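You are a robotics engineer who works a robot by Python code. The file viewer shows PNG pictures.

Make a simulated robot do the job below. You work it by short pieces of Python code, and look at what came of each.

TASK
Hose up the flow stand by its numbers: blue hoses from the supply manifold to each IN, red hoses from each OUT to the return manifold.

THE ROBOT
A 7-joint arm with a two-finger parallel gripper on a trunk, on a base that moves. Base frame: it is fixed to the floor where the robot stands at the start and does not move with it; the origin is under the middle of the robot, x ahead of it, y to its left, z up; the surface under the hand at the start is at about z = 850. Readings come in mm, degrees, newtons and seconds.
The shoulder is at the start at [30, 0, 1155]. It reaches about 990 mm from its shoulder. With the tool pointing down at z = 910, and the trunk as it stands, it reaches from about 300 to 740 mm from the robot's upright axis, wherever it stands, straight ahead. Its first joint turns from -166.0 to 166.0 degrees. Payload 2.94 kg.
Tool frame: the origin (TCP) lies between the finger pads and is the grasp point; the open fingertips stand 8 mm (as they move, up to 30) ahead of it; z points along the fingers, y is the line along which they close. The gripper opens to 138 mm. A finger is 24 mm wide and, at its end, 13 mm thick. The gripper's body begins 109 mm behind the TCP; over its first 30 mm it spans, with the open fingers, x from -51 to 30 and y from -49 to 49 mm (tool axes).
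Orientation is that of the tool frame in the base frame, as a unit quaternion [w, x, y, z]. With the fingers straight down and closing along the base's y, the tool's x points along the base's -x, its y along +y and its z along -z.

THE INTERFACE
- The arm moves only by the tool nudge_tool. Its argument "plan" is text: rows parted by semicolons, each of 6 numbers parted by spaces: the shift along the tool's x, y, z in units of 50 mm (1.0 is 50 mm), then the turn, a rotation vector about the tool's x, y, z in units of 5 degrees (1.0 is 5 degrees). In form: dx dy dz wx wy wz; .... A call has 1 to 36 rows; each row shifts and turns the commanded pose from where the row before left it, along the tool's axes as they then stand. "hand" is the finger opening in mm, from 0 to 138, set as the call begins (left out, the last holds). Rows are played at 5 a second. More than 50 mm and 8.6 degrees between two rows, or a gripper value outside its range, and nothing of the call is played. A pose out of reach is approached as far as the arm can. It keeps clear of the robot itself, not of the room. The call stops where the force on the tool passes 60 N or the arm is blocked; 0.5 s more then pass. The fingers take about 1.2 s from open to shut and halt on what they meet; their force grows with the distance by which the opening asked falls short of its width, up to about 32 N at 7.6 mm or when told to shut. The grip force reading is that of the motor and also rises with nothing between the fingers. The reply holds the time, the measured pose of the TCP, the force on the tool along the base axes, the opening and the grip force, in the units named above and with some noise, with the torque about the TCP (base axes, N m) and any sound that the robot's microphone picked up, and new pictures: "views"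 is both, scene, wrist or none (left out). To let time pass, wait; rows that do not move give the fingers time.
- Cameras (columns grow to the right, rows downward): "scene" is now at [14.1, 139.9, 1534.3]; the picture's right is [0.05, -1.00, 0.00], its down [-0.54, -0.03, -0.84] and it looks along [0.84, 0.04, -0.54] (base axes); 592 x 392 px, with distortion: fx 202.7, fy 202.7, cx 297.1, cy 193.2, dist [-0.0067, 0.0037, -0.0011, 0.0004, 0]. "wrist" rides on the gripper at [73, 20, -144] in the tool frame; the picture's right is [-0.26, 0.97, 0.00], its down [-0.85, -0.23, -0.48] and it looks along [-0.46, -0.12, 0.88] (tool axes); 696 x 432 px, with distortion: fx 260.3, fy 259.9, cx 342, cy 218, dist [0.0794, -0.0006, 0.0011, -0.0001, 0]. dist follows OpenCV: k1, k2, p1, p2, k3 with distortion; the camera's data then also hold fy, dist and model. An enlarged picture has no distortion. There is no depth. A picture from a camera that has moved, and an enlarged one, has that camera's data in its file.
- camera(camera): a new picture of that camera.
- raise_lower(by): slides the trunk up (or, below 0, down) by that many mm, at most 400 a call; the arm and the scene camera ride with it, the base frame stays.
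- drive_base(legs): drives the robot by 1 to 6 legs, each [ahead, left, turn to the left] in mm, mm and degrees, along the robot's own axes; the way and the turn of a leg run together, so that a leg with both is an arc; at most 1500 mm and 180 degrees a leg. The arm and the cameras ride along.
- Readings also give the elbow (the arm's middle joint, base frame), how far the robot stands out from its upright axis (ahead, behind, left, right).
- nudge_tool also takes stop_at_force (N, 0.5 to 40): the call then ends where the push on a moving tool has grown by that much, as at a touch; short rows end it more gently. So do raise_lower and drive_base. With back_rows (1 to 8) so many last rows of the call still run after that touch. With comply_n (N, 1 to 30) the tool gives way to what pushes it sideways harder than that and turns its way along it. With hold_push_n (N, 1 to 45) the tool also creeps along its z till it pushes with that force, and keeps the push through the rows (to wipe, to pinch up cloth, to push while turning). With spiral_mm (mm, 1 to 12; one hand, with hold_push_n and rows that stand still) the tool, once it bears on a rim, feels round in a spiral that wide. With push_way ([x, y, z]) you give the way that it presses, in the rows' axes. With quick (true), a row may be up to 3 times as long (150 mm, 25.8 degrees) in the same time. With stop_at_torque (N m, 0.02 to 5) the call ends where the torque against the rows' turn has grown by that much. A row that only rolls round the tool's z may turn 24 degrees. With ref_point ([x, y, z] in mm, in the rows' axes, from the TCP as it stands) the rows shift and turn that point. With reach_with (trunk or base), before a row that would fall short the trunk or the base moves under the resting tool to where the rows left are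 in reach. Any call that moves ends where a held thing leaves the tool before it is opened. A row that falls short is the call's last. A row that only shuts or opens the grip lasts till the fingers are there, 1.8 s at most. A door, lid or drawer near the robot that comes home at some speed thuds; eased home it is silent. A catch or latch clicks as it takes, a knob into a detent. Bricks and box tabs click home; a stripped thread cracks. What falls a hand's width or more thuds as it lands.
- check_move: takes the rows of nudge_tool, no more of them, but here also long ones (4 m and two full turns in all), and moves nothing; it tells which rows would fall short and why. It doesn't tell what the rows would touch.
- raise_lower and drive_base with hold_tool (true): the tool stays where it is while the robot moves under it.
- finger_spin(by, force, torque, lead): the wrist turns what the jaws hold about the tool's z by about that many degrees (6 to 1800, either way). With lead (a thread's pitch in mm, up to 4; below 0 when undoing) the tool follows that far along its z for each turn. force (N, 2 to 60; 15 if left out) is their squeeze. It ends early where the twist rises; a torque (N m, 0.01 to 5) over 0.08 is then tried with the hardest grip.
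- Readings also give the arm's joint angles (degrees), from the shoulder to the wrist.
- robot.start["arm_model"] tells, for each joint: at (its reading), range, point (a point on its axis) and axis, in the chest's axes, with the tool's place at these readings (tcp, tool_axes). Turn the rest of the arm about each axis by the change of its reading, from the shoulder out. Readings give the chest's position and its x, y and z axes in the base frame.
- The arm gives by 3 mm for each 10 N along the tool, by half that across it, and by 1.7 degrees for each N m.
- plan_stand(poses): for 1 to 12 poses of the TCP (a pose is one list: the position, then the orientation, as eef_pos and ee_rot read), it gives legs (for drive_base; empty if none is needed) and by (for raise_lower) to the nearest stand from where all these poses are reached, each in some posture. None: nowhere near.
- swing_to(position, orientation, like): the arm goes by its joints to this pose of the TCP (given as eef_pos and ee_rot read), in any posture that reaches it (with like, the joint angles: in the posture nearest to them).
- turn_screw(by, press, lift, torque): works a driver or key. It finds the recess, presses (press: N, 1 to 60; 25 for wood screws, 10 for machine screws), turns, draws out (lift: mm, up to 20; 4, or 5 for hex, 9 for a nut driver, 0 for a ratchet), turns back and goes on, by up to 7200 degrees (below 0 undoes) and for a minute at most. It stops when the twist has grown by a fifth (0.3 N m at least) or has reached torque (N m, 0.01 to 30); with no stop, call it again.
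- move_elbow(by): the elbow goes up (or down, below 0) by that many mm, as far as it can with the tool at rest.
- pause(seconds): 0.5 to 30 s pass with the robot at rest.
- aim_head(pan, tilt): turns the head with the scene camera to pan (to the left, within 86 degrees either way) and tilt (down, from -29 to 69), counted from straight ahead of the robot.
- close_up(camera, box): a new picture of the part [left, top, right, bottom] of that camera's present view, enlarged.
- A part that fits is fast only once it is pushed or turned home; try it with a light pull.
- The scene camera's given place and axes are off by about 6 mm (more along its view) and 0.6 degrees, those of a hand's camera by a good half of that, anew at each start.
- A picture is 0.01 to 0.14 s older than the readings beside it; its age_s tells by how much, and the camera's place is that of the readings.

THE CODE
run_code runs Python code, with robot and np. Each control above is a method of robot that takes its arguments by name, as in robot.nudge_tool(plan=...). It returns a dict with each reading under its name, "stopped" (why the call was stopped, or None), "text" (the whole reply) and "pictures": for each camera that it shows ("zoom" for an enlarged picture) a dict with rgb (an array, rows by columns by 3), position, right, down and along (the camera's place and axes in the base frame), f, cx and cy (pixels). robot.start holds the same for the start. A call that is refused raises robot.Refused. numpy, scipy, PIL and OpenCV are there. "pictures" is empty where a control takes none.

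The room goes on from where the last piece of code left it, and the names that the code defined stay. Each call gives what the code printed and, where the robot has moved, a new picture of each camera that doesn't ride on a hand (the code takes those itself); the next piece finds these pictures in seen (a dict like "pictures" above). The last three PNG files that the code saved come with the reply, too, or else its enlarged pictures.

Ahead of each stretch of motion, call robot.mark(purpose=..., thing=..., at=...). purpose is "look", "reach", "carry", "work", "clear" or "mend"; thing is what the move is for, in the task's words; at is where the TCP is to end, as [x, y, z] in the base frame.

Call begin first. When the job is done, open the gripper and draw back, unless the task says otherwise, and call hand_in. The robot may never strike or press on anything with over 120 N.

Request:
begin()

```text
The code runs in /workdir/runs/start0.
time: 0.0
eef_pos: [261.3, 345.1, 1323.3]
ee_rot: [0.0, 0.0, 1.0, -0.001]
contact_force: [-0.7, -0.6, 0.0]
torque: [-0.02, 0.01, -0.01]
opening: 137.8
grip_force: 0.1
joint angles: [-46.6, 6.5, 11.1, 75.0, -1.3, 98.6, 57.5]
elbow: [77.2, 59.9, 1507.3]
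trunk travel left (down, up): [-375.0, 79.0]
robot x, y, heading: [-0.1, 1.7, -0.1]
stands out: [311.0, 283.0, 438.0, 283.0]
chest position: [-0.1, 0.1, 1155.3]
chest axes: [[1.0, 0.0, 0.0], [0.0, 1.0, 0.0], [0.0, 0.0, 1.0]]
head pan, tilt: [3.0, 32.5]
at 0 s; pictures: scene
```

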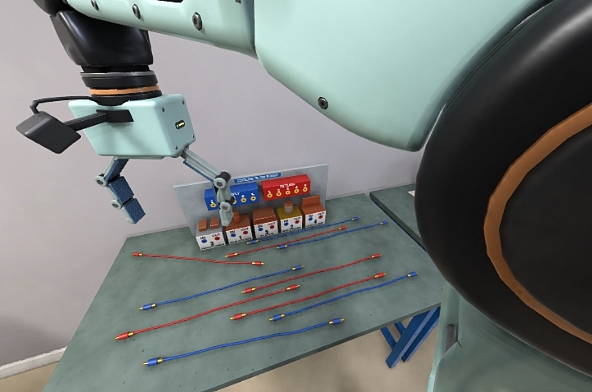

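```python
from PIL import Image
import json
print({k:(v if k!='pictures' else None) for k,v in robot.start.items()})
def save(p,name,scale=1):
    im=Image.fromarray(p['rgb'].astype('uint8'))
    if scale!=1: im=im.resize((int(im.width*scale),int(im.height*scale)),Image.LANCZOS)
    im.save(name)
def info(p): return {k:v for k,v in p.items() if k!='rgb'}, p['rgb'].shape
r=robot.close_up(camera='scene',box=[170,155,340,265]); z1=r['pictures']['zoom']; print(info(z1)); save(z1,'z1.png')
r=robot.close_up(camera='scene',box=[100,180,440,392]); z2=r['pictures']['zoom']; print(info(z2)); save(z2,'z2.png')
r=robot.camera(camera='wrist'); w=r['pictures']['wrist']; print(info(w)); save(w,'w.png')
```

```text
{'stopped': None, 'text': 'time: 0.0\neef_pos: [261.3, 345.1, 1323.3]\nee_rot: [0.0, 0.0, 1.0, -0.001]\ncontact_force: [-0.7, -0.6, 0.0]\ntorque: [-0.02, 0.01, -0.01]\nopening: 137.8\ngrip_force: 0.1\njoint angles: [-46.6, 6.5, 11.1, 75.0, -1.3, 98.6, 57.5]\nelbow: [77.2, 59.9, 1507.3]\ntrunk travel left (down, up): [-375.0, 79.0]\nrobot x, y, heading: [-0.1, 1.7, -0.1]\nstands out: [311.0, 283.0, 438.0, 283.0]\nchest position: [-0.1, 0.1, 1155.3]\nchest axes: [[1.0, 0.0, 0.0], [0.0, 1.0, 0.0], [0.0, 0.0, 1.0]]\nhead pan, tilt: [3.0, 32.5]', 'time': 0.0, 'eef_pos': [261.3, 345.1, 1323.3], 'ee_rot': [0.0, 0.0, 1.0, -0.001], 'contact_force': [-0.7, -0.6, 0.0], 'torque': [-0.02, 0.01, -0.01], 'opening': 137.8, 'grip_force': 0.1, 'joint angles': [-46.6, 6.5, 11.1, 75.0, -1.3, 98.6, 57.5], 'elbow': [77.2, 59.9, 1507.3], 'trunk travel left (down, up)': [-375.0, 79.0], 'robot x, y, heading': [-0.1, 1.7, -0.1], 'stands out': [311.0, 283.0, 438.0, 283.0], 'chest position': [-0.1, 0.1, 1155.3], 'chest axes': [[1.0, 0.0, 0.0], [0.0, 1.0, 0.0], [0.0, 0.0, 1.0]], 'head pan, tilt': [3.0,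 32.5], 'pictures': None, 'arm_model': {'at': [-46.6, 6.47, 11.11, 75.02, -1.26, 98.61, 57.45], 'range': [[-164.0, 164.0], [-84.0, 118.0], [-147.0, 147.0], [2.0, 147.0], [-164.0, 164.0], [-115.0, 115.0], [-172.0, 172.0]], 'point': [[30.0, 0.0, -140.0], [30.0, 0.0, 0.0], [38.4, 8.9, 107.3], [76.0, 58.3, 353.9], [133.4, 146.9, 404.5], [260.0, 345.2, 440.2], [260.0, 345.3, 370.2]], 'axis': [[0.0, 0.0, -1.0], [-0.7266, 0.687, 0.0], [0.0774, 0.0819, 0.9936], [-0.8446, 0.535, 0.0217], [0.5318, 0.8335, 0.1501], [-0.843, 0.5379, -0.0001], [0.0003, 0.0003, -1.0]], 'slides': [False, False, False, False, False, False, False], 'tcp': [260.1, 345.3, 168.2], 'tool_axes': [[-1.0, -0.0001, -0.0003], [-0.0001, 1.0, 0.0003], [0.0003, 0.0003, -1.0]]}}
({'position': array([  14.1,  139.9, 1534.3]), 'right': array([ 0.0524, -0.9986,  0.    ]), 'down': array([-0.5371, -0.0282, -0.8431]), 'along': array([ 0.8419,  0.0442, -0.5378]), 'f': 703.3, 'cx': 442.8, 'cy': 137.3, 'age_s': 0.035}, (393, 592, 3))
({'position': array([  14.1,  139.9, 1534.3]), 'right': array([ 0.0524, -0.9986,  0.    ]), 'down': array([-0.5371, -0.0282, -0.8431]), 'along': array([ 0.8419,  0.0442, -0.5378]), 'f': 351.5, 'cx': 343.4, 'cy': 44.7, 'age_s': 0.035}, (393, 592, 3))
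({'position': array([ 187.4,  364.5, 1467.5]), 'right': array([ 2.619e-01,  9.651e-01, -8.000e-04]), 'down': array([ 0.8495, -0.2301,  0.4748]), 'along': array([ 0.458 , -0.125 , -0.8801]), 'f': 260.3, 'cx': 342.0, 'cy': 218.0, 'fy': 259.9, 'dist': array([ 0.0794, -0.0006,  0.0011, -0.0001,  0.    ]), 'model': 'radial', 'age_s': 0.043}, (432, 696, 3))
at 0 s; pictures: z1.png, z2.png, w.png
```

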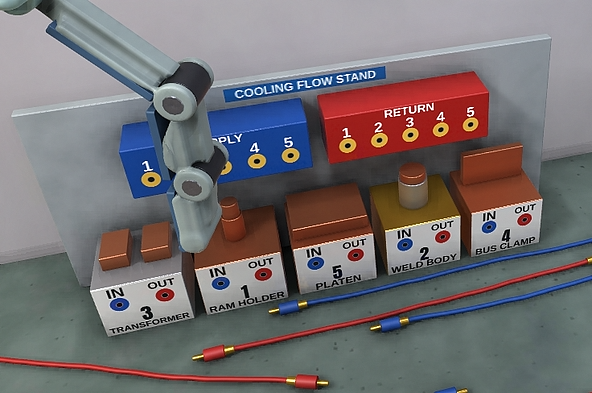

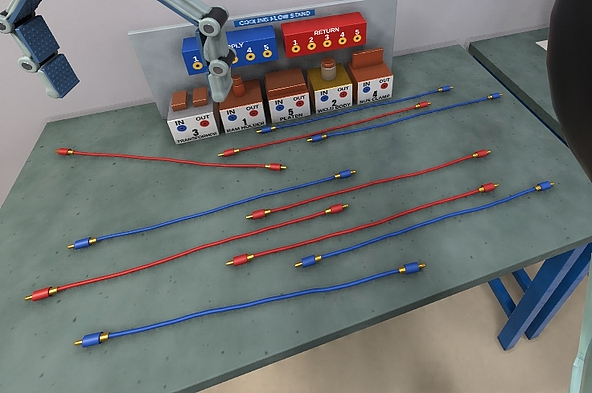

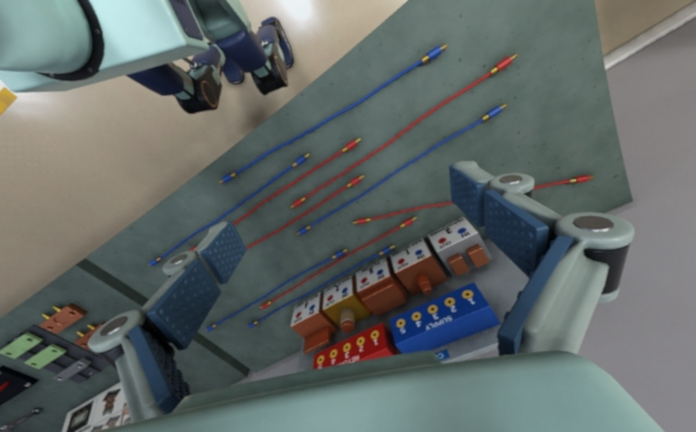

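```python
r=robot.close_up(camera='scene',box=[190,185,270,250]); z1=r['pictures']['zoom']; print(info(z1)); save(z1,'z1.png',2)
r=robot.close_up(camera='scene',box=[250,170,335,235]); z2=r['pictures']['zoom']; print(info(z2)); save(z2,'z2.png',2)
r=robot.close_up(camera='wrist',box=[0,280,240,432]); z3=r['pictures']['zoom']; print(info(z3)); save(z3,'z3.png',1.5)
```

```text
({'position': array([  14.1,  139.9, 1534.3]), 'right': array([ 0.0524, -0.9986,  0.    ]), 'down': array([-0.5371, -0.0282, -0.8431]), 'along': array([ 0.8419,  0.0442, -0.5378]), 'f': 1219.3, 'cx': 700.6, 'cy': 49.4, 'age_s': 0.035}, (393, 592, 3))
({'position': array([  14.1,  139.9, 1534.3]), 'right': array([ 0.0524, -0.9986,  0.    ]), 'down': array([-0.5371, -0.0282, -0.8431]), 'along': array([ 0.8419,  0.0442, -0.5378]), 'f': 1224.0, 'cx': 324.0, 'cy': 139.9, 'age_s': 0.035}, (393, 592, 3))
({'position': array([ 187.4,  364.5, 1467.5]), 'right': array([ 2.619e-01,  9.651e-01, -8.000e-04]), 'down': array([ 0.8495, -0.2301,  0.4748]), 'along': array([ 0.458 , -0.125 , -0.8801]), 'f': 770.7, 'cx': 944.9, 'cy': -164.1, 'age_s': 0.043}, (434, 696, 3))
at 0 s; pictures: z1.png, z2.png, z3.png
```

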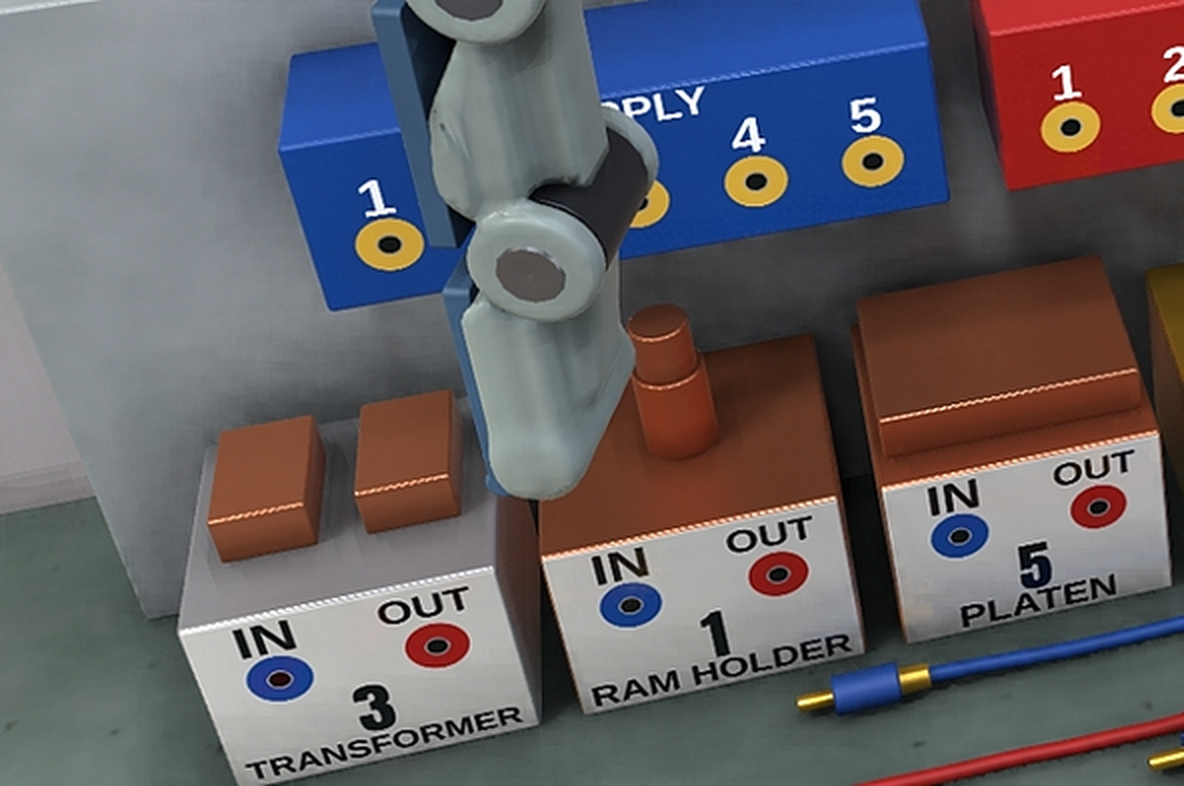

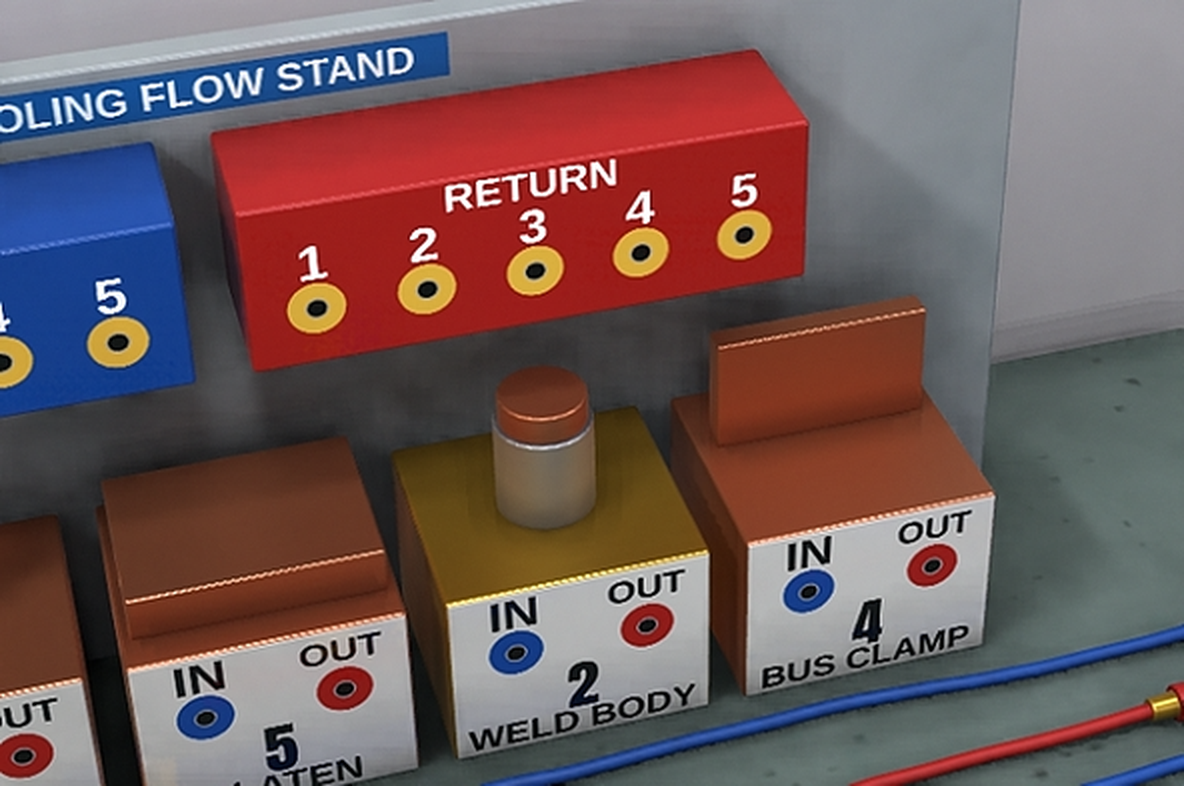

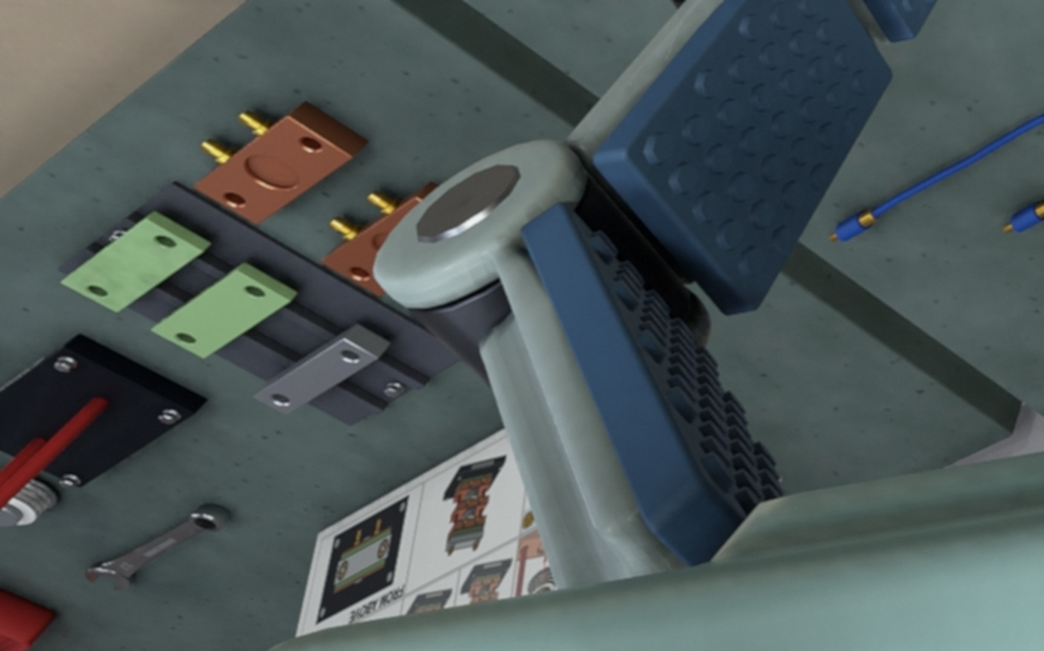

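```python
import cv2
from scipy.spatial.transform import Rotation as Rot
from scipy import ndimage as ndi
from scipy.optimize import least_squares
np.set_printoptions(precision=1,suppress=True,linewidth=160)
def camR(p):
    M=np.array([p['right'],p['down'],p['along']],float)
    u,s,vt=np.linalg.svd(M); return u@vt
def ray(p,u,v):
    if p.get('dist') is not None:
        K=np.array([[p['f'],0,p['cx']],[0,p.get('fy',p['f']),p['cy']],[0,0,1.]])
        x,y=cv2.undistortPoints(np.array([[[u,v]]],float),K,np.array(p['dist'],float))[0,0]
    else:
        x,y=(u-p['cx'])/p['f'],(v-p['cy'])/p['f']
    d=camR(p).T@np.array([x,y,1.]); return np.array(p['position'],float),d/np.linalg.norm(d)
def proj(p,X):
    X=np.atleast_2d(np.array(X,float)); c=(X-p['position'])@camR(p).T
    if p.get('dist') is not None:
        K=np.array([[p['f'],0,p['cx']],[0,p.get('fy',p['f']),p['cy']],[0,0,1.]])
        return cv2.projectPoints(c,np.zeros(3),np.zeros(3),K,np.array(p['dist'],float))[0][:,0]
    return np.c_[p['f']*c[:,0]/c[:,2]+p['cx'],p['f']*c[:,1]/c[:,2]+p['cy']]
def onz(p,u,v,z):
    o,d=ray(p,u,v); return o+d*(z-o[2])/d[2]
def tri(rays):
    A=np.zeros((3,3));b=np.zeros(3)
    for o,d in rays:
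        M=np.eye(3)-np.outer(d,d);A+=M;b+=M@o
    X=np.linalg.solve(A,b)
    return X,[np.linalg.norm(np.cross(X-o,d)) for o,d in rays]
zs1,zs2=z1,z2
r=robot.close_up(camera='wrist',box=[380,215,510,350]); zw1=r['pictures']['zoom']; print(info(zw1)); save(zw1,'z1.png',1.5)
r=robot.close_up(camera='wrist',box=[280,255,410,375]); zw2=r['pictures']['zoom']; print(info(zw2)); save(zw2,'z2.png',1.5)
r=robot.close_up(camera='scene',box=[130,335,190,375]); zp=r['pictures']['zoom']; print(info(zp)); save(zp,'z3.png',1.5)
```

```text
({'position': array([ 187.4,  364.5, 1467.5]), 'right': array([ 0.3,  1. , -0. ]), 'down': array([ 0.8, -0.2,  0.5]), 'along': array([ 0.5, -0.1, -0.9]), 'f': 854.4, 'cx': 19.4, 'cy': 9.7, 'age_s': 0.043}, (434, 696, 3))
({'position': array([ 187.4,  364.5, 1467.5]), 'right': array([ 0.3,  1. , -0. ]), 'down': array([ 0.8, -0.2,  0.5]), 'along': array([ 0.5, -0.1, -0.9]), 'f': 974.4, 'cx': 336.8, 'cy': -137.9, 'age_s': 0.043}, (434, 696, 3))
({'position': array([  14.1,  139.9, 1534.3]), 'right': array([ 0.1, -1. ,  0. ]), 'down': array([-0.5, -0. , -0.8]), 'along': array([ 0.8,  0. , -0.5]), 'f': 1971.8, 'cx': 1636.6, 'cy': -1387.9, 'age_s': 0.035}, (393, 592, 3))
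at 0 s; pictures: z1.png, z2.png, z3.png
```

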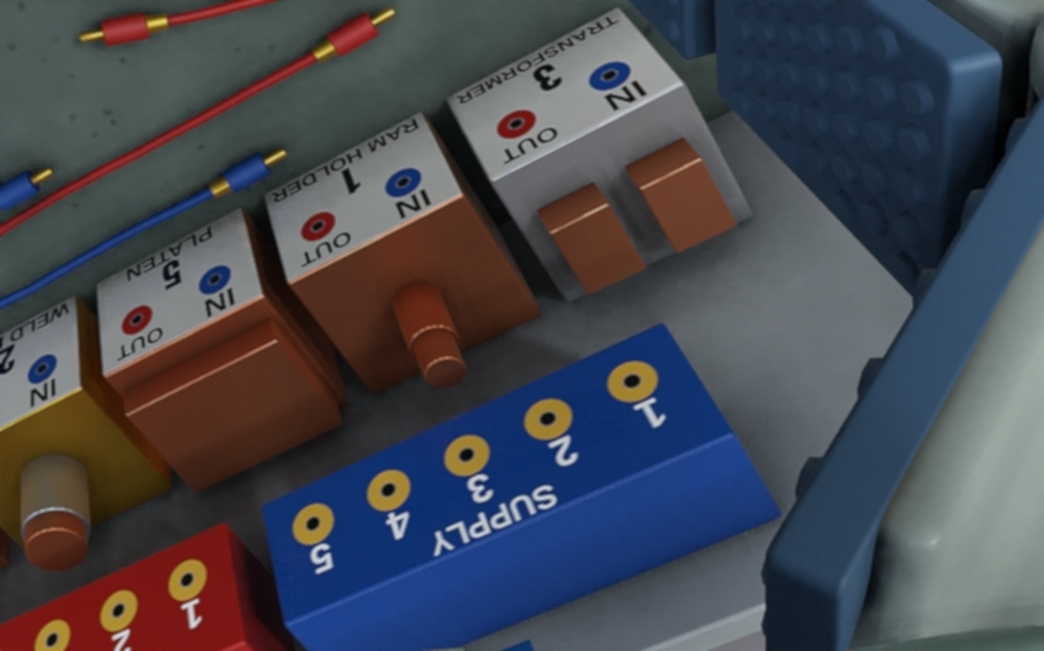

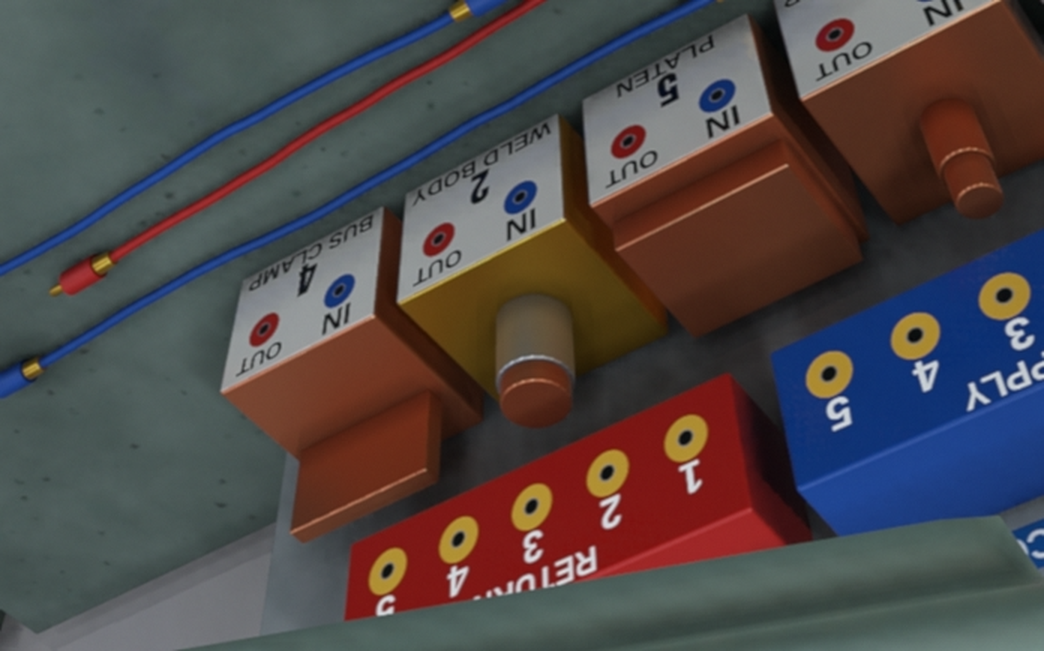

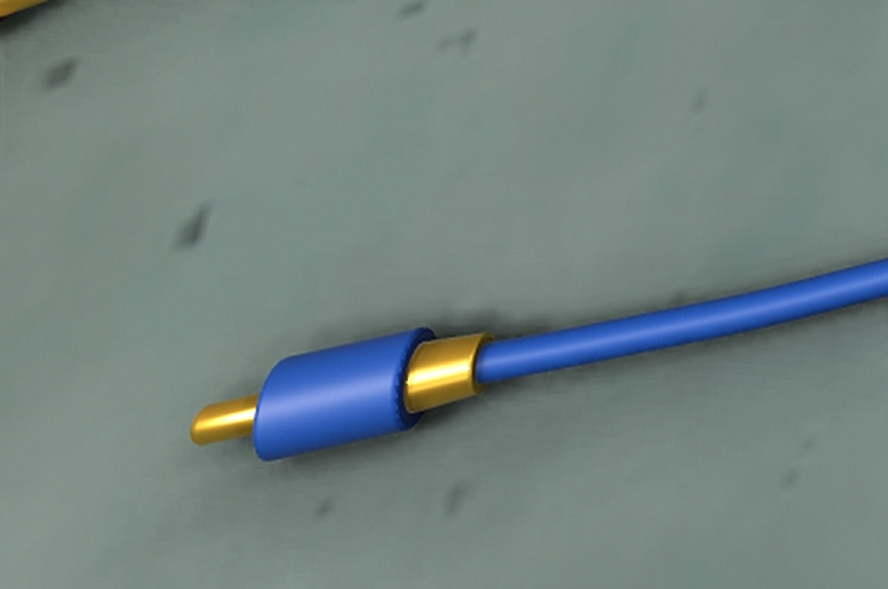

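```python
def R2(p,u,v,s): return ray(p,(u+.5)/s-.5,(v+.5)/s-.5)
obs={
'I3':[(zs1,279,679,2),(zw1,609,76,1.5)],
'O3':[(zs1,437,646,2),(zw1,516,124,1.5)],
'I1':[(zs1,630,605,2),(zw1,402,182,1.5)],
'O1':[(zs1,778,574,2),(zw1,317,226,1.5)],
'I5':[(zs1,959,536,2),(zw1,214,280,1.5)],
'O5':[(zs1,1098,507,2),(zw1,136,319,1.5)],
'I2':[(zs2,516,653,2),(zw2,520,197,1.5)],
'O2':[(zs2,647,625,2),(zw2,438,239,1.5)],
'I4':[(zs2,808,592,2),(zw2,338,291,1.5)],
'O4':[(zs2,932,566,2),(zw2,263,329,1.5)],
'S1':[(zs1,389,245,2),(zw1,632,381,1.5)],
'S4':[(zs1,756,181,2),(zw1,388,490,1.5)],
'S5':[(zs1,872,161,2),(zw1,313,524,1.5)],
'R1':[(zs2,316,308,2),(zw2,685,438,1.5)],
'R2':[(zs2,427,289,2),(zw2,606,472,1.5)],
'R3':[(zs2,535,270,2),(zw2,531,506,1.5)],
'R4':[(zs2,640,252,2),(zw2,458,539,1.5)],
'R5':[(zs2,744,234,2),(zw2,387,571,1.5)],
'c3tl':[(zs1,180,631,2),(zw1,684,83,1.5)],
'c3bl':[(zs1,238,784,2),(zw1,619,9,1.5)],
'c4tr':[(zs2,994,494,2),(zw2,222,391,1.5)],
'c4br':[(zs2,982,645,2),(zw2,242,281,1.5)],
'Stl':[(zs1,279,149,2),(zw1,733,434,1.5)],
'Sbl':[(zs1,330,310,2),(zw1,663,324,1.5)],
'Stlb':[(zs1,292,55,2),(zw1,779,514,1.5)],
'tipB':[(zs1,798,703,2),(zw1,286,153,1.5)],
}
P0={}
for k,v in obs.items():
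    X,e=tri([R2(*a) for a in v]); P0[k]=X; print(k,X,np.array(e))
```

```text
I3 [585.7 555.4 918.7] [3.4 3.4]
O3 [604.3 508.3 917.3] [4. 4.]
I1 [625.2 447.  918.6] [4.6 4.6]
O1 [643.6 399.3 917.6] [5.1 5.1]
I5 [666.7 338.6 917. ] [5.4 5.4]
O5 [684.1 290.4 916.7] [6.2 6.2]
I2 [709.  229.  914.7] [6.7 6.7]
O2 [726.  180.5 915.5] [7.2 7.2]
I4 [747.7 118.9 916.1] [7.3 7.3]
O4 [765.5  70.3 915.8] [8. 8.]
S1 [ 642.6  507.5 1060.8] [3.9 3.9]
S4 [ 686.   397.9 1058.9] [5.1 5.1]
S5 [ 700.4  361.2 1058.4] [5.4 5.4]
R1 [ 725.1  296.2 1057.7] [6. 6.]
R2 [ 738.7  258.8 1057.6] [6.5 6.5]
R3 [ 753.5  221.5 1057. ] [6.9 6.9]
R4 [ 767.2  184.3 1057.2] [7.1 7.1]
R5 [ 781.4  146.7 1057. ] [7.4 7.4]
c3tl [580.4 580.4 945.1] [3.7 3.7]
c3bl [576.8 577.6 875.2] [3.9 3.9]
c4tr [776.8  47.4 942.8] [8.6 8.6]
c4br [774.4  46.9 868.3] [8.1 8.1]
Stl [ 634.2  529.6 1103.6] [3.7 3.7]
Sbl [ 636.   530.  1038.5] [3.7 3.7]
Stlb [ 681.1  545.3 1108.3] [4.6 4.6]
tipB [625.3 393.5 872.2] [5.1 5.1]
at 0 s; pictures: none, as the robot has not moved
```

```python
r=robot.close_up(camera='scene',box=[105,235,305,370]); za=r['pictures']['zoom']; save(za,'z1.png',2)
r=robot.close_up(camera='scene',box=[220,205,425,340]); zb=r['pictures']['zoom']; save(zb,'z2.png',2)
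r=robot.close_up(camera='wrist',box=[130,20,640,340]); zc=r['pictures']['zoom']; save(zc,'z3.png',2)
s0=robot.start['pictures']['scene']; w0=w
print(info(s0))
```

```text
({'position': array([  14.1,  139.9, 1534.3]), 'right': array([ 0.1, -1. ,  0. ]), 'down': array([-0.5, -0. , -0.8]), 'along': array([ 0.8,  0. , -0.5]), 'f': 202.7, 'cx': 297.1, 'cy': 193.2, 'fy': 202.7, 'dist': array([-0.,  0., -0.,  0.,  0.]), 'model': 'radial', 'age_s': 0.035}, (392, 592, 3))
at 0 s; pictures: z1.png, z2.png, z3.png
```

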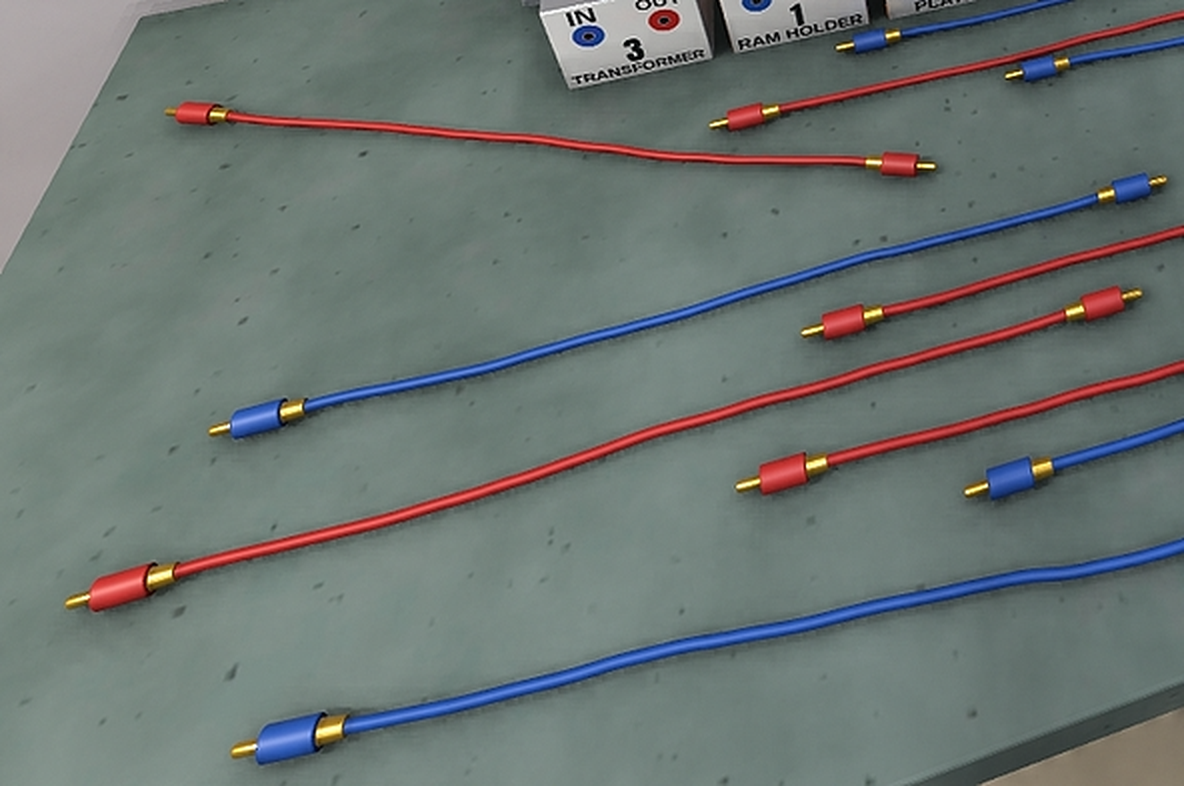

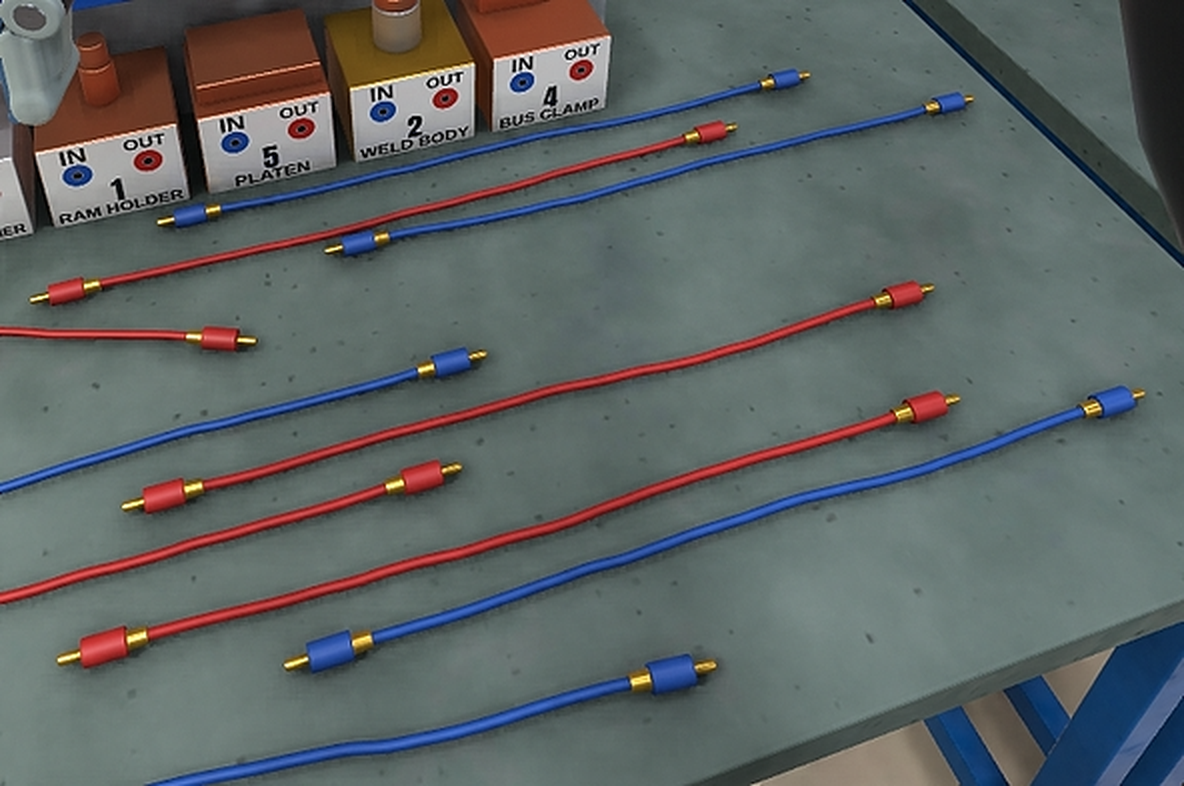

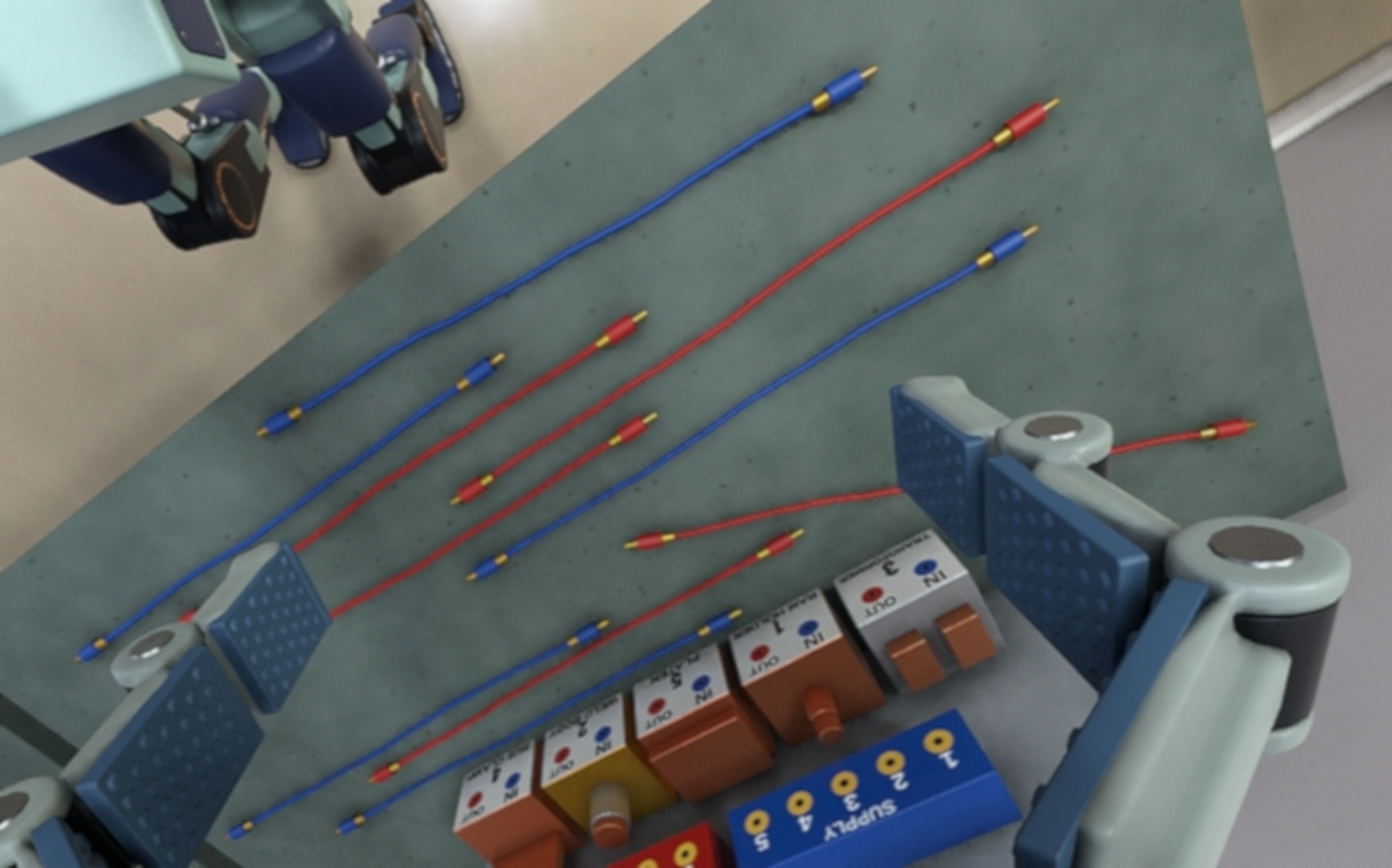

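```python
tips={ # name: L tip, R tip
'bA':([(za,232,752,2),(zc,877,69,2)],[(zb,717,665,2),(zc,258,435,2)]),
'bB':([(zb,285,666,2),(zc,505,356,2)],[(zb,1144,393,2),(zc,76,660,2)]),
'rA':([(zb,58,661,2),(zc,647,314,2)],[(zb,960,398,2)]),
'rB':([(za,66,604,2),(zc,1058,101,2)],[(zb,462,467,2),(zc,451,503,2)]),
'rC':([(zb,123,508,2),(zc,657,415,2)],[(zb,934,287,2)]),
'bC':([(za,209,432,2),(zc,1038,229,2)],[(zb,487,354,2),(zc,467,579,2)]),
'rD':([(za,165,111,2),(zc,1257,425,2)],[(zb,257,342,2),(zc,625,546,2)]),
'bD':([(zb,325,251,2),(zc,609,623,2)],[(zb,973,98,2),(zc,227,836,2)]),
'rE':([(zb,30,300,2),(zc,803,532,2)],[(zb,737,127,2),(zc,370,781,2)]),
'bE':([(zb,158,223,2),(zc,742,612,2)],[(zb,810,75,2),(zc,335,831,2)]),
}
def adj(p,dp,dr):
    q=dict(p); Rm=Rot.from_rotvec(np.radians(dr)).as_matrix()
    q['position']=p['position']+dp
    for k in('right','down','along'): q[k]=Rm@p[k]
    return q
allobs={k:v for k,v in obs.items() if k!='tipB'}
for k,(a,b) in tips.items():
    allobs[k+'L']=a; allobs[k+'R']=b
keys=list(allobs)
X0=np.array([onz(allobs[k][0][0],allobs[k][0][1]/2,allobs[k][0][2]/2,858) if k not in P0 else P0[k] for k in keys])
def isscene(p): return p['position'][0]<50
def res(x):
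    X=x[13:].reshape(-1,3); out=list(x[0:3]/5)+list(x[3:6]/0.45)+list(x[6:9]/2.5)+list(x[9:12]/0.25)
    for i,k in enumerate(keys):
        for p,u,v,s in allobs[k]:
            q=adj(p,x[0:3],x[3:6]) if isscene(p) else adj(p,x[6:9],x[9:12])
            out+=list((proj(q,X[i])[0]-[(u+.5)/s-.5,(v+.5)/s-.5])/(0.5 if k[0] in 'IOSR' and len(k)==2 else 1.0))
        if k[:2] in tips: out.append((X[i,2]-x[12])/0.5)
    for grp in ('IO','SR'):
        zz=np.array([X[i,2] for i,k in enumerate(keys) if len(k)==2 and k[0] in grp]); out+=list((zz-zz.mean())/0.3)
    return np.array(out)
sol=least_squares(res,np.r_[np.zeros(12),858,X0.ravel()])
x=sol.x; print(np.round(x[:13],2).tolist(),np.sqrt(np.mean(sol.fun**2)))
cov=np.linalg.inv(sol.jac.T@sol.jac); print('sd z',np.sqrt(cov[12,12]))
P1={k:x[13:].reshape(-1,3)[i] for i,k in enumerate(keys)}
d=P1['I3']-P1['O4']; th=np.arctan2(-d[0],d[1]); print('heading',np.degrees(th))
N=np.array([np.cos(th),np.sin(th),0]);U=np.array([-np.sin(th),np.cos(th),0]); O=(P1['I3']+P1['O4'])/2;O[2]=0
print(O)
for k in keys: print(k,P1[k],np.array([(P1[k]-O)@N,(P1[k]-O)@U]))
for k in tips: print(k,np.linalg.norm(P1[k+'L']-P1[k+'R']))
sc=adj(s0,x[0:3],x[3:6])
for uv in [(127,238),(209,391),(440,304),(368,193),(52,391)]:
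    X=onz(sc,*uv,x[12]-8); print('table',X,np.array([(X-O)@N,(X-O)@U]))
```

```text
[0.34, -1.04, -2.83, 0.55, 0.76, -0.37, -0.09, 0.26, 0.71, 0.16, -0.09, 0.1, 846.81] 0.31182773562181093
sd z 12.984301497908355
heading 19.492820223827664
[691.5 317.6   0. ]
I3 [602.5 569.  892.7] [  0.  266.7]
O3 [620.2 519.2 892.7] [  0.  213.8]
I1 [642.4 455.7 892.8] [ -0.2 146.6]
O1 [660.1 405.8 892.8] [-0.2 93.6]
I5 [682.8 342.7 892.8] [ 0.1 26.6]
O5 [700.  292.8 892.8] [ -0.3 -26.3]
I2 [723.1 229.5 892.7] [  0.3 -93.6]
O2 [740.7 179.5 892.7] [   0.3 -146.6]
I4 [763.1 116.1 892.8] [   0.2 -213.9]
O4 [780.5  66.2 892.7] [   0.  -266.7]
S1 [ 664.2  518.8 1038.6] [ 41.3 198.8]
S4 [ 705.3  403.4 1038.7] [41.5 76.2]
S5 [ 719.   365.2 1038.7] [41.7 35.6]
R1 [ 742.7  297.7 1038.7] [ 41.6 -35.8]
R2 [ 755.9  259.1 1038.7] [ 41.2 -76.7]
R3 [ 769.9  220.8 1038.6] [  41.5 -117.5]
R4 [ 783.6  182.5 1038.7] [  41.7 -158.1]
R5 [ 797.4  143.9 1038.7] [  41.8 -199.2]
c3tl [599.4 596.3 917.8] [  6.2 293.4]
c3bl [593.8 592.8 846.9] [ -0.3 292. ]
c4tr [792.2  42.5 920.4] [   3.1 -292.9]
c4br [789.7  42.3 843.4] [   0.7 -292.3]
Stl [ 658.6  543.  1081.3] [ 44.1 223.5]
Sbl [ 658.8  543.2 1014.1] [ 44.4 223.6]
Stlb [ 709.9  560.4 1084.5] [ 98.4 222.7]
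bAL [197.3 573.5 846.8] [-380.5  406.2]
bAR [334.3  12.1 846.8] [-438.7 -168.9]
bBL [324.2 248.6 846.8] [-369.3   57.5]
bBR [ 515.5 -295.7  846.8] [-370.6 -519.5]
rAL [321.6 374.1 846.8] [-329.9  176.7]
rAR [ 507.  -172.6  846.8] [-337.6 -400.6]
rBL [252.1 700.5 846.8] [-286.5  507.5]
rBR [444.7 155.4 846.8] [-286.8  -70.6]
rCL [409.9 362.6 846.8] [-250.5  136.4]
rCR [ 599.3 -183.2  846.8] [-254.1 -441.3]
bCL [338.6 687.5 846.8] [-209.3  466.5]
bCR [529.  141.1 846.8] [-212.1 -112.2]
rDL [560.6 882.  846.8] [ 64.9 575.7]
rDR [533.1 302.4 846.8] [-154.4   38.5]
bDL [617.  265.2 846.8] [-87.8 -24.5]
bDR [ 808.3 -278.7  846.8] [ -88.9 -601.2]
rEL [562.9 473.7 846.8] [-69.2 190.1]
rER [765.  -67.4 846.8] [ -59.2 -387.4]
bEL [640.1 399.9 846.8] [-21.1  94.7]
bER [ 834.9 -143.9  846.8] [ -18.8 -482.9]
bA 577.9611073437943
bB 576.9464070396747
rA 577.2749036383146
rB 578.0799494801017
rC 577.7476311375347
bC 578.7178432553263
rD 580.220362596609
bD 576.6272565510806
rE 577.6228569884269
bE 577.5845478019681
table [657.4 980.5 838.8] [189.1 636.3]
table [154.6 374.6 838.8] [-487.2  232.9]
table [ 400.7 -319.3  838.8] [-486.7 -503.4]
table [1084.1 -244.8  838.8] [ 182.3 -661.2]
table [139.5 770.8 838.8] [-369.2  611.5]
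at 0 s; pictures: none, as the robot has not moved
```

```python
import time
robot.mark(purpose='look',thing='hoses and flow stand',at=[261,345,1323])
r=robot.aim_head(pan=17,tilt=53); print(r['text'])
s1=r['pictures']['scene']; save(s1,'z1.png',2)
r=robot.close_up(camera='wrist',box=[0,0,330,200]); zk=r['pictures']['zoom']; save(zk,'z2.png',1.5)
```

```text
time: 1.1
eef_pos: [261.3, 345.1, 1323.3]
ee_rot: [0.0, 0.0, 1.0, -0.001]
contact_force: [0.3, 0.9, -0.1]
torque: [0.01, 0.02, -0.01]
opening: 137.8
grip_force: 0.1
joint angles: [-46.6, 6.5, 11.1, 75.0, -1.3, 98.6, 57.5]
elbow: [77.2, 59.9, 1507.3]
trunk travel left (down, up): [-375.0, 79.0]
robot x, y, heading: [-0.1, 1.7, -0.1]
stands out: [311.0, 283.0, 438.0, 283.0]
chest position: [-0.1, 0.1, 1155.3]
chest axes: [[1.0, 0.0, 0.0], [0.0, 1.0, 0.0], [0.0, 0.0, 1.0]]
head pan, tilt: [6.5, 37.6]
cut short: leg 1
at 1 s; pictures: scene, z1.png, z2.png
```

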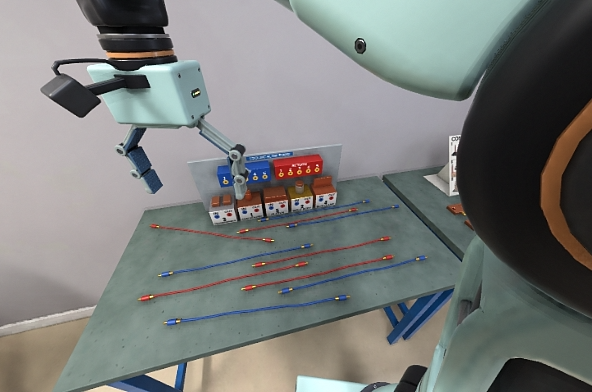

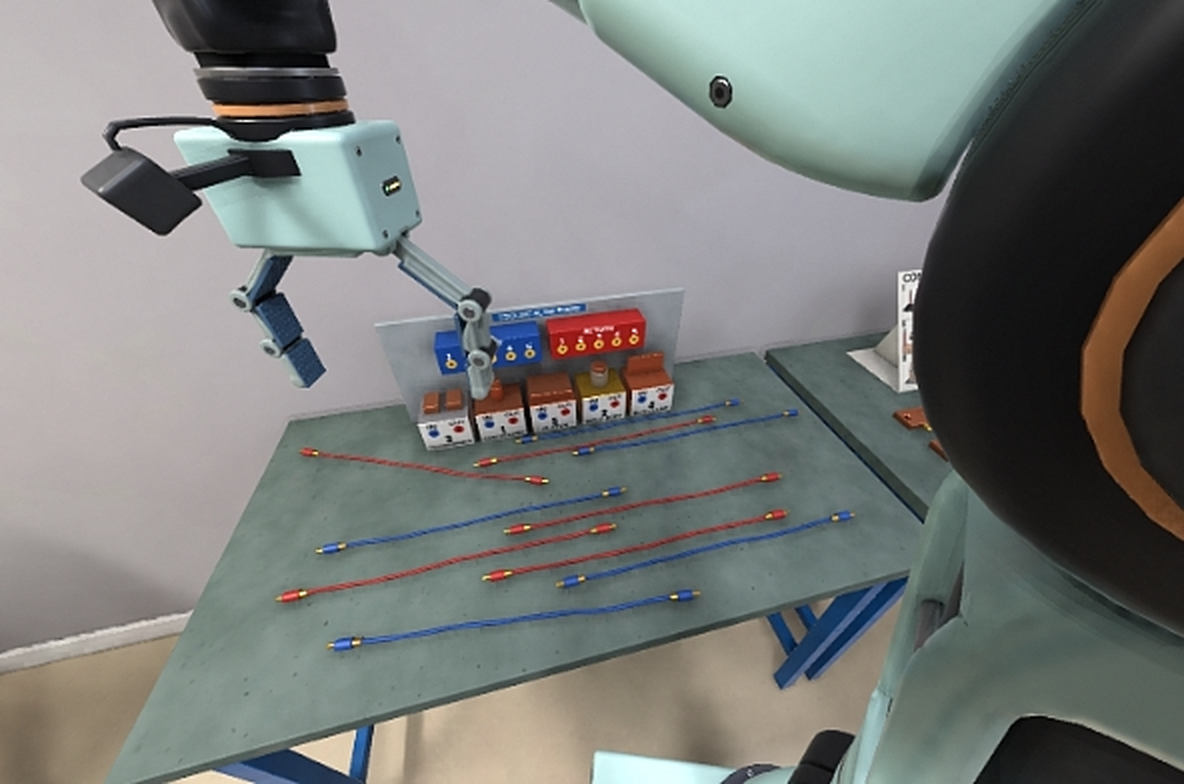

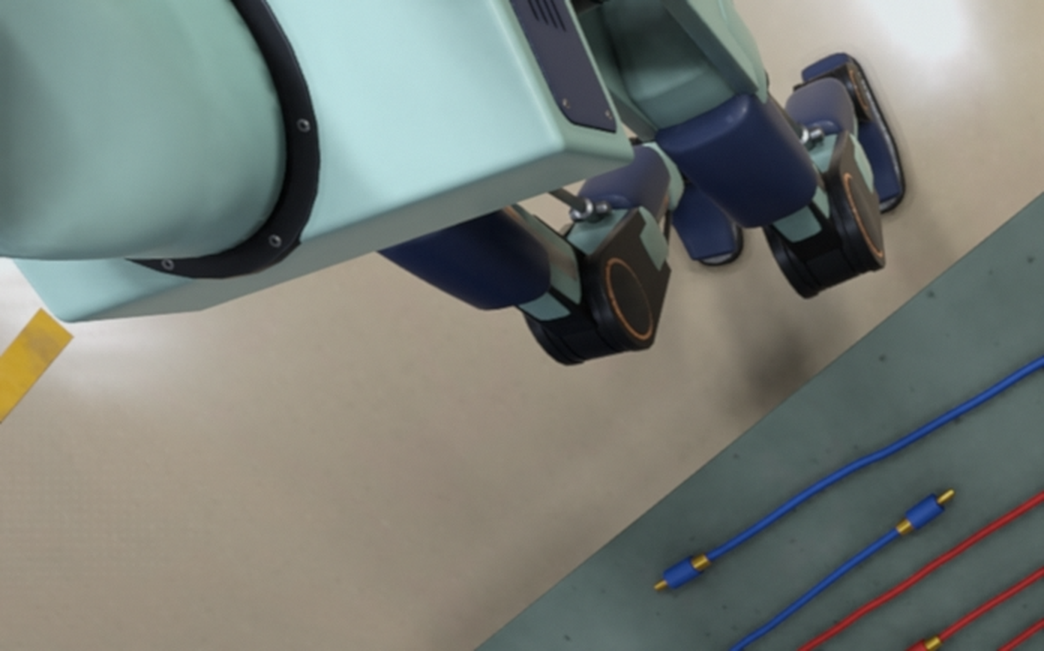

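```python
print(info(s1))
for uv in [(558,145),(632,160)]:
    X,e=tri([R2(s1,594,752,2),R2(zk,*uv,1.5)]); print(X,e,(X-O)@N)
r=robot.close_up(camera='scene',box=[30,40,260,205]); zg=r['pictures']['zoom']; save(zg,'z1.png',2); print(info(zg))
r=robot.close_up(camera='wrist',box=[390,25,490,85]); zp2=r['pictures']['zoom']; save(zp2,'z2.png',2); print(info(zp2))
r=robot.close_up(camera='scene',box=[255,270,355,320]); zp3=r['pictures']['zoom']; save(zp3,'z3.png',2); print(info(zp3))
```

```text
({'position': array([  10.6,  145.4, 1526.1]), 'right': array([ 0.1, -1. ,  0. ]), 'down': array([-0.6, -0.1, -0.8]), 'along': array([ 0.8,  0.1, -0.6]), 'f': 202.7, 'cx': 297.1, 'cy': 193.2, 'fy': 202.7, 'dist': array([-0.,  0., -0.,  0.,  0.]), 'model': 'radial', 'age_s': 0.03}, (392, 592, 3))
[ 100.2  158.5 1013.5] [np.float64(2.852041478155343), np.float64(2.8520414781552854)] -610.5851235327365
[107.1 162.3 957.5] [np.float64(6.846779630995288), np.float64(6.846779630995312)] -602.7252709987432
({'position': array([  10.6,  145.4, 1526.1]), 'right': array([ 0.1, -1. ,  0. ]), 'down': array([-0.6, -0.1, -0.8]), 'along': array([ 0.8,  0.1, -0.6]), 'f': 480.9, 'cx': 657.5, 'cy': 363.4, 'age_s': 0.03}, (393, 592, 3))
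({'position': array([ 187.4,  364.5, 1467.4]), 'right': array([ 0.3,  1. , -0. ]), 'down': array([ 0.8, -0.2,  0.5]), 'along': array([ 0.5, -0.1, -0.9]), 'f': 1886.8, 'cx': -334.2, 'cy': 1354.5, 'age_s': 0.039}, (434, 696, 3))
({'position': array([  10.6,  145.4, 1526.1]), 'right': array([ 0.1, -1. ,  0. ]), 'down': array([-0.6, -0.1, -0.8]), 'along': array([ 0.8,  0.1, -0.6]), 'f': 1195.8, 'cx': 249.6, 'cy': -406.5, 'age_s': 0.03}, (393, 592, 3))
at 1 s; pictures: z1.png, z2.png, z3.png
```

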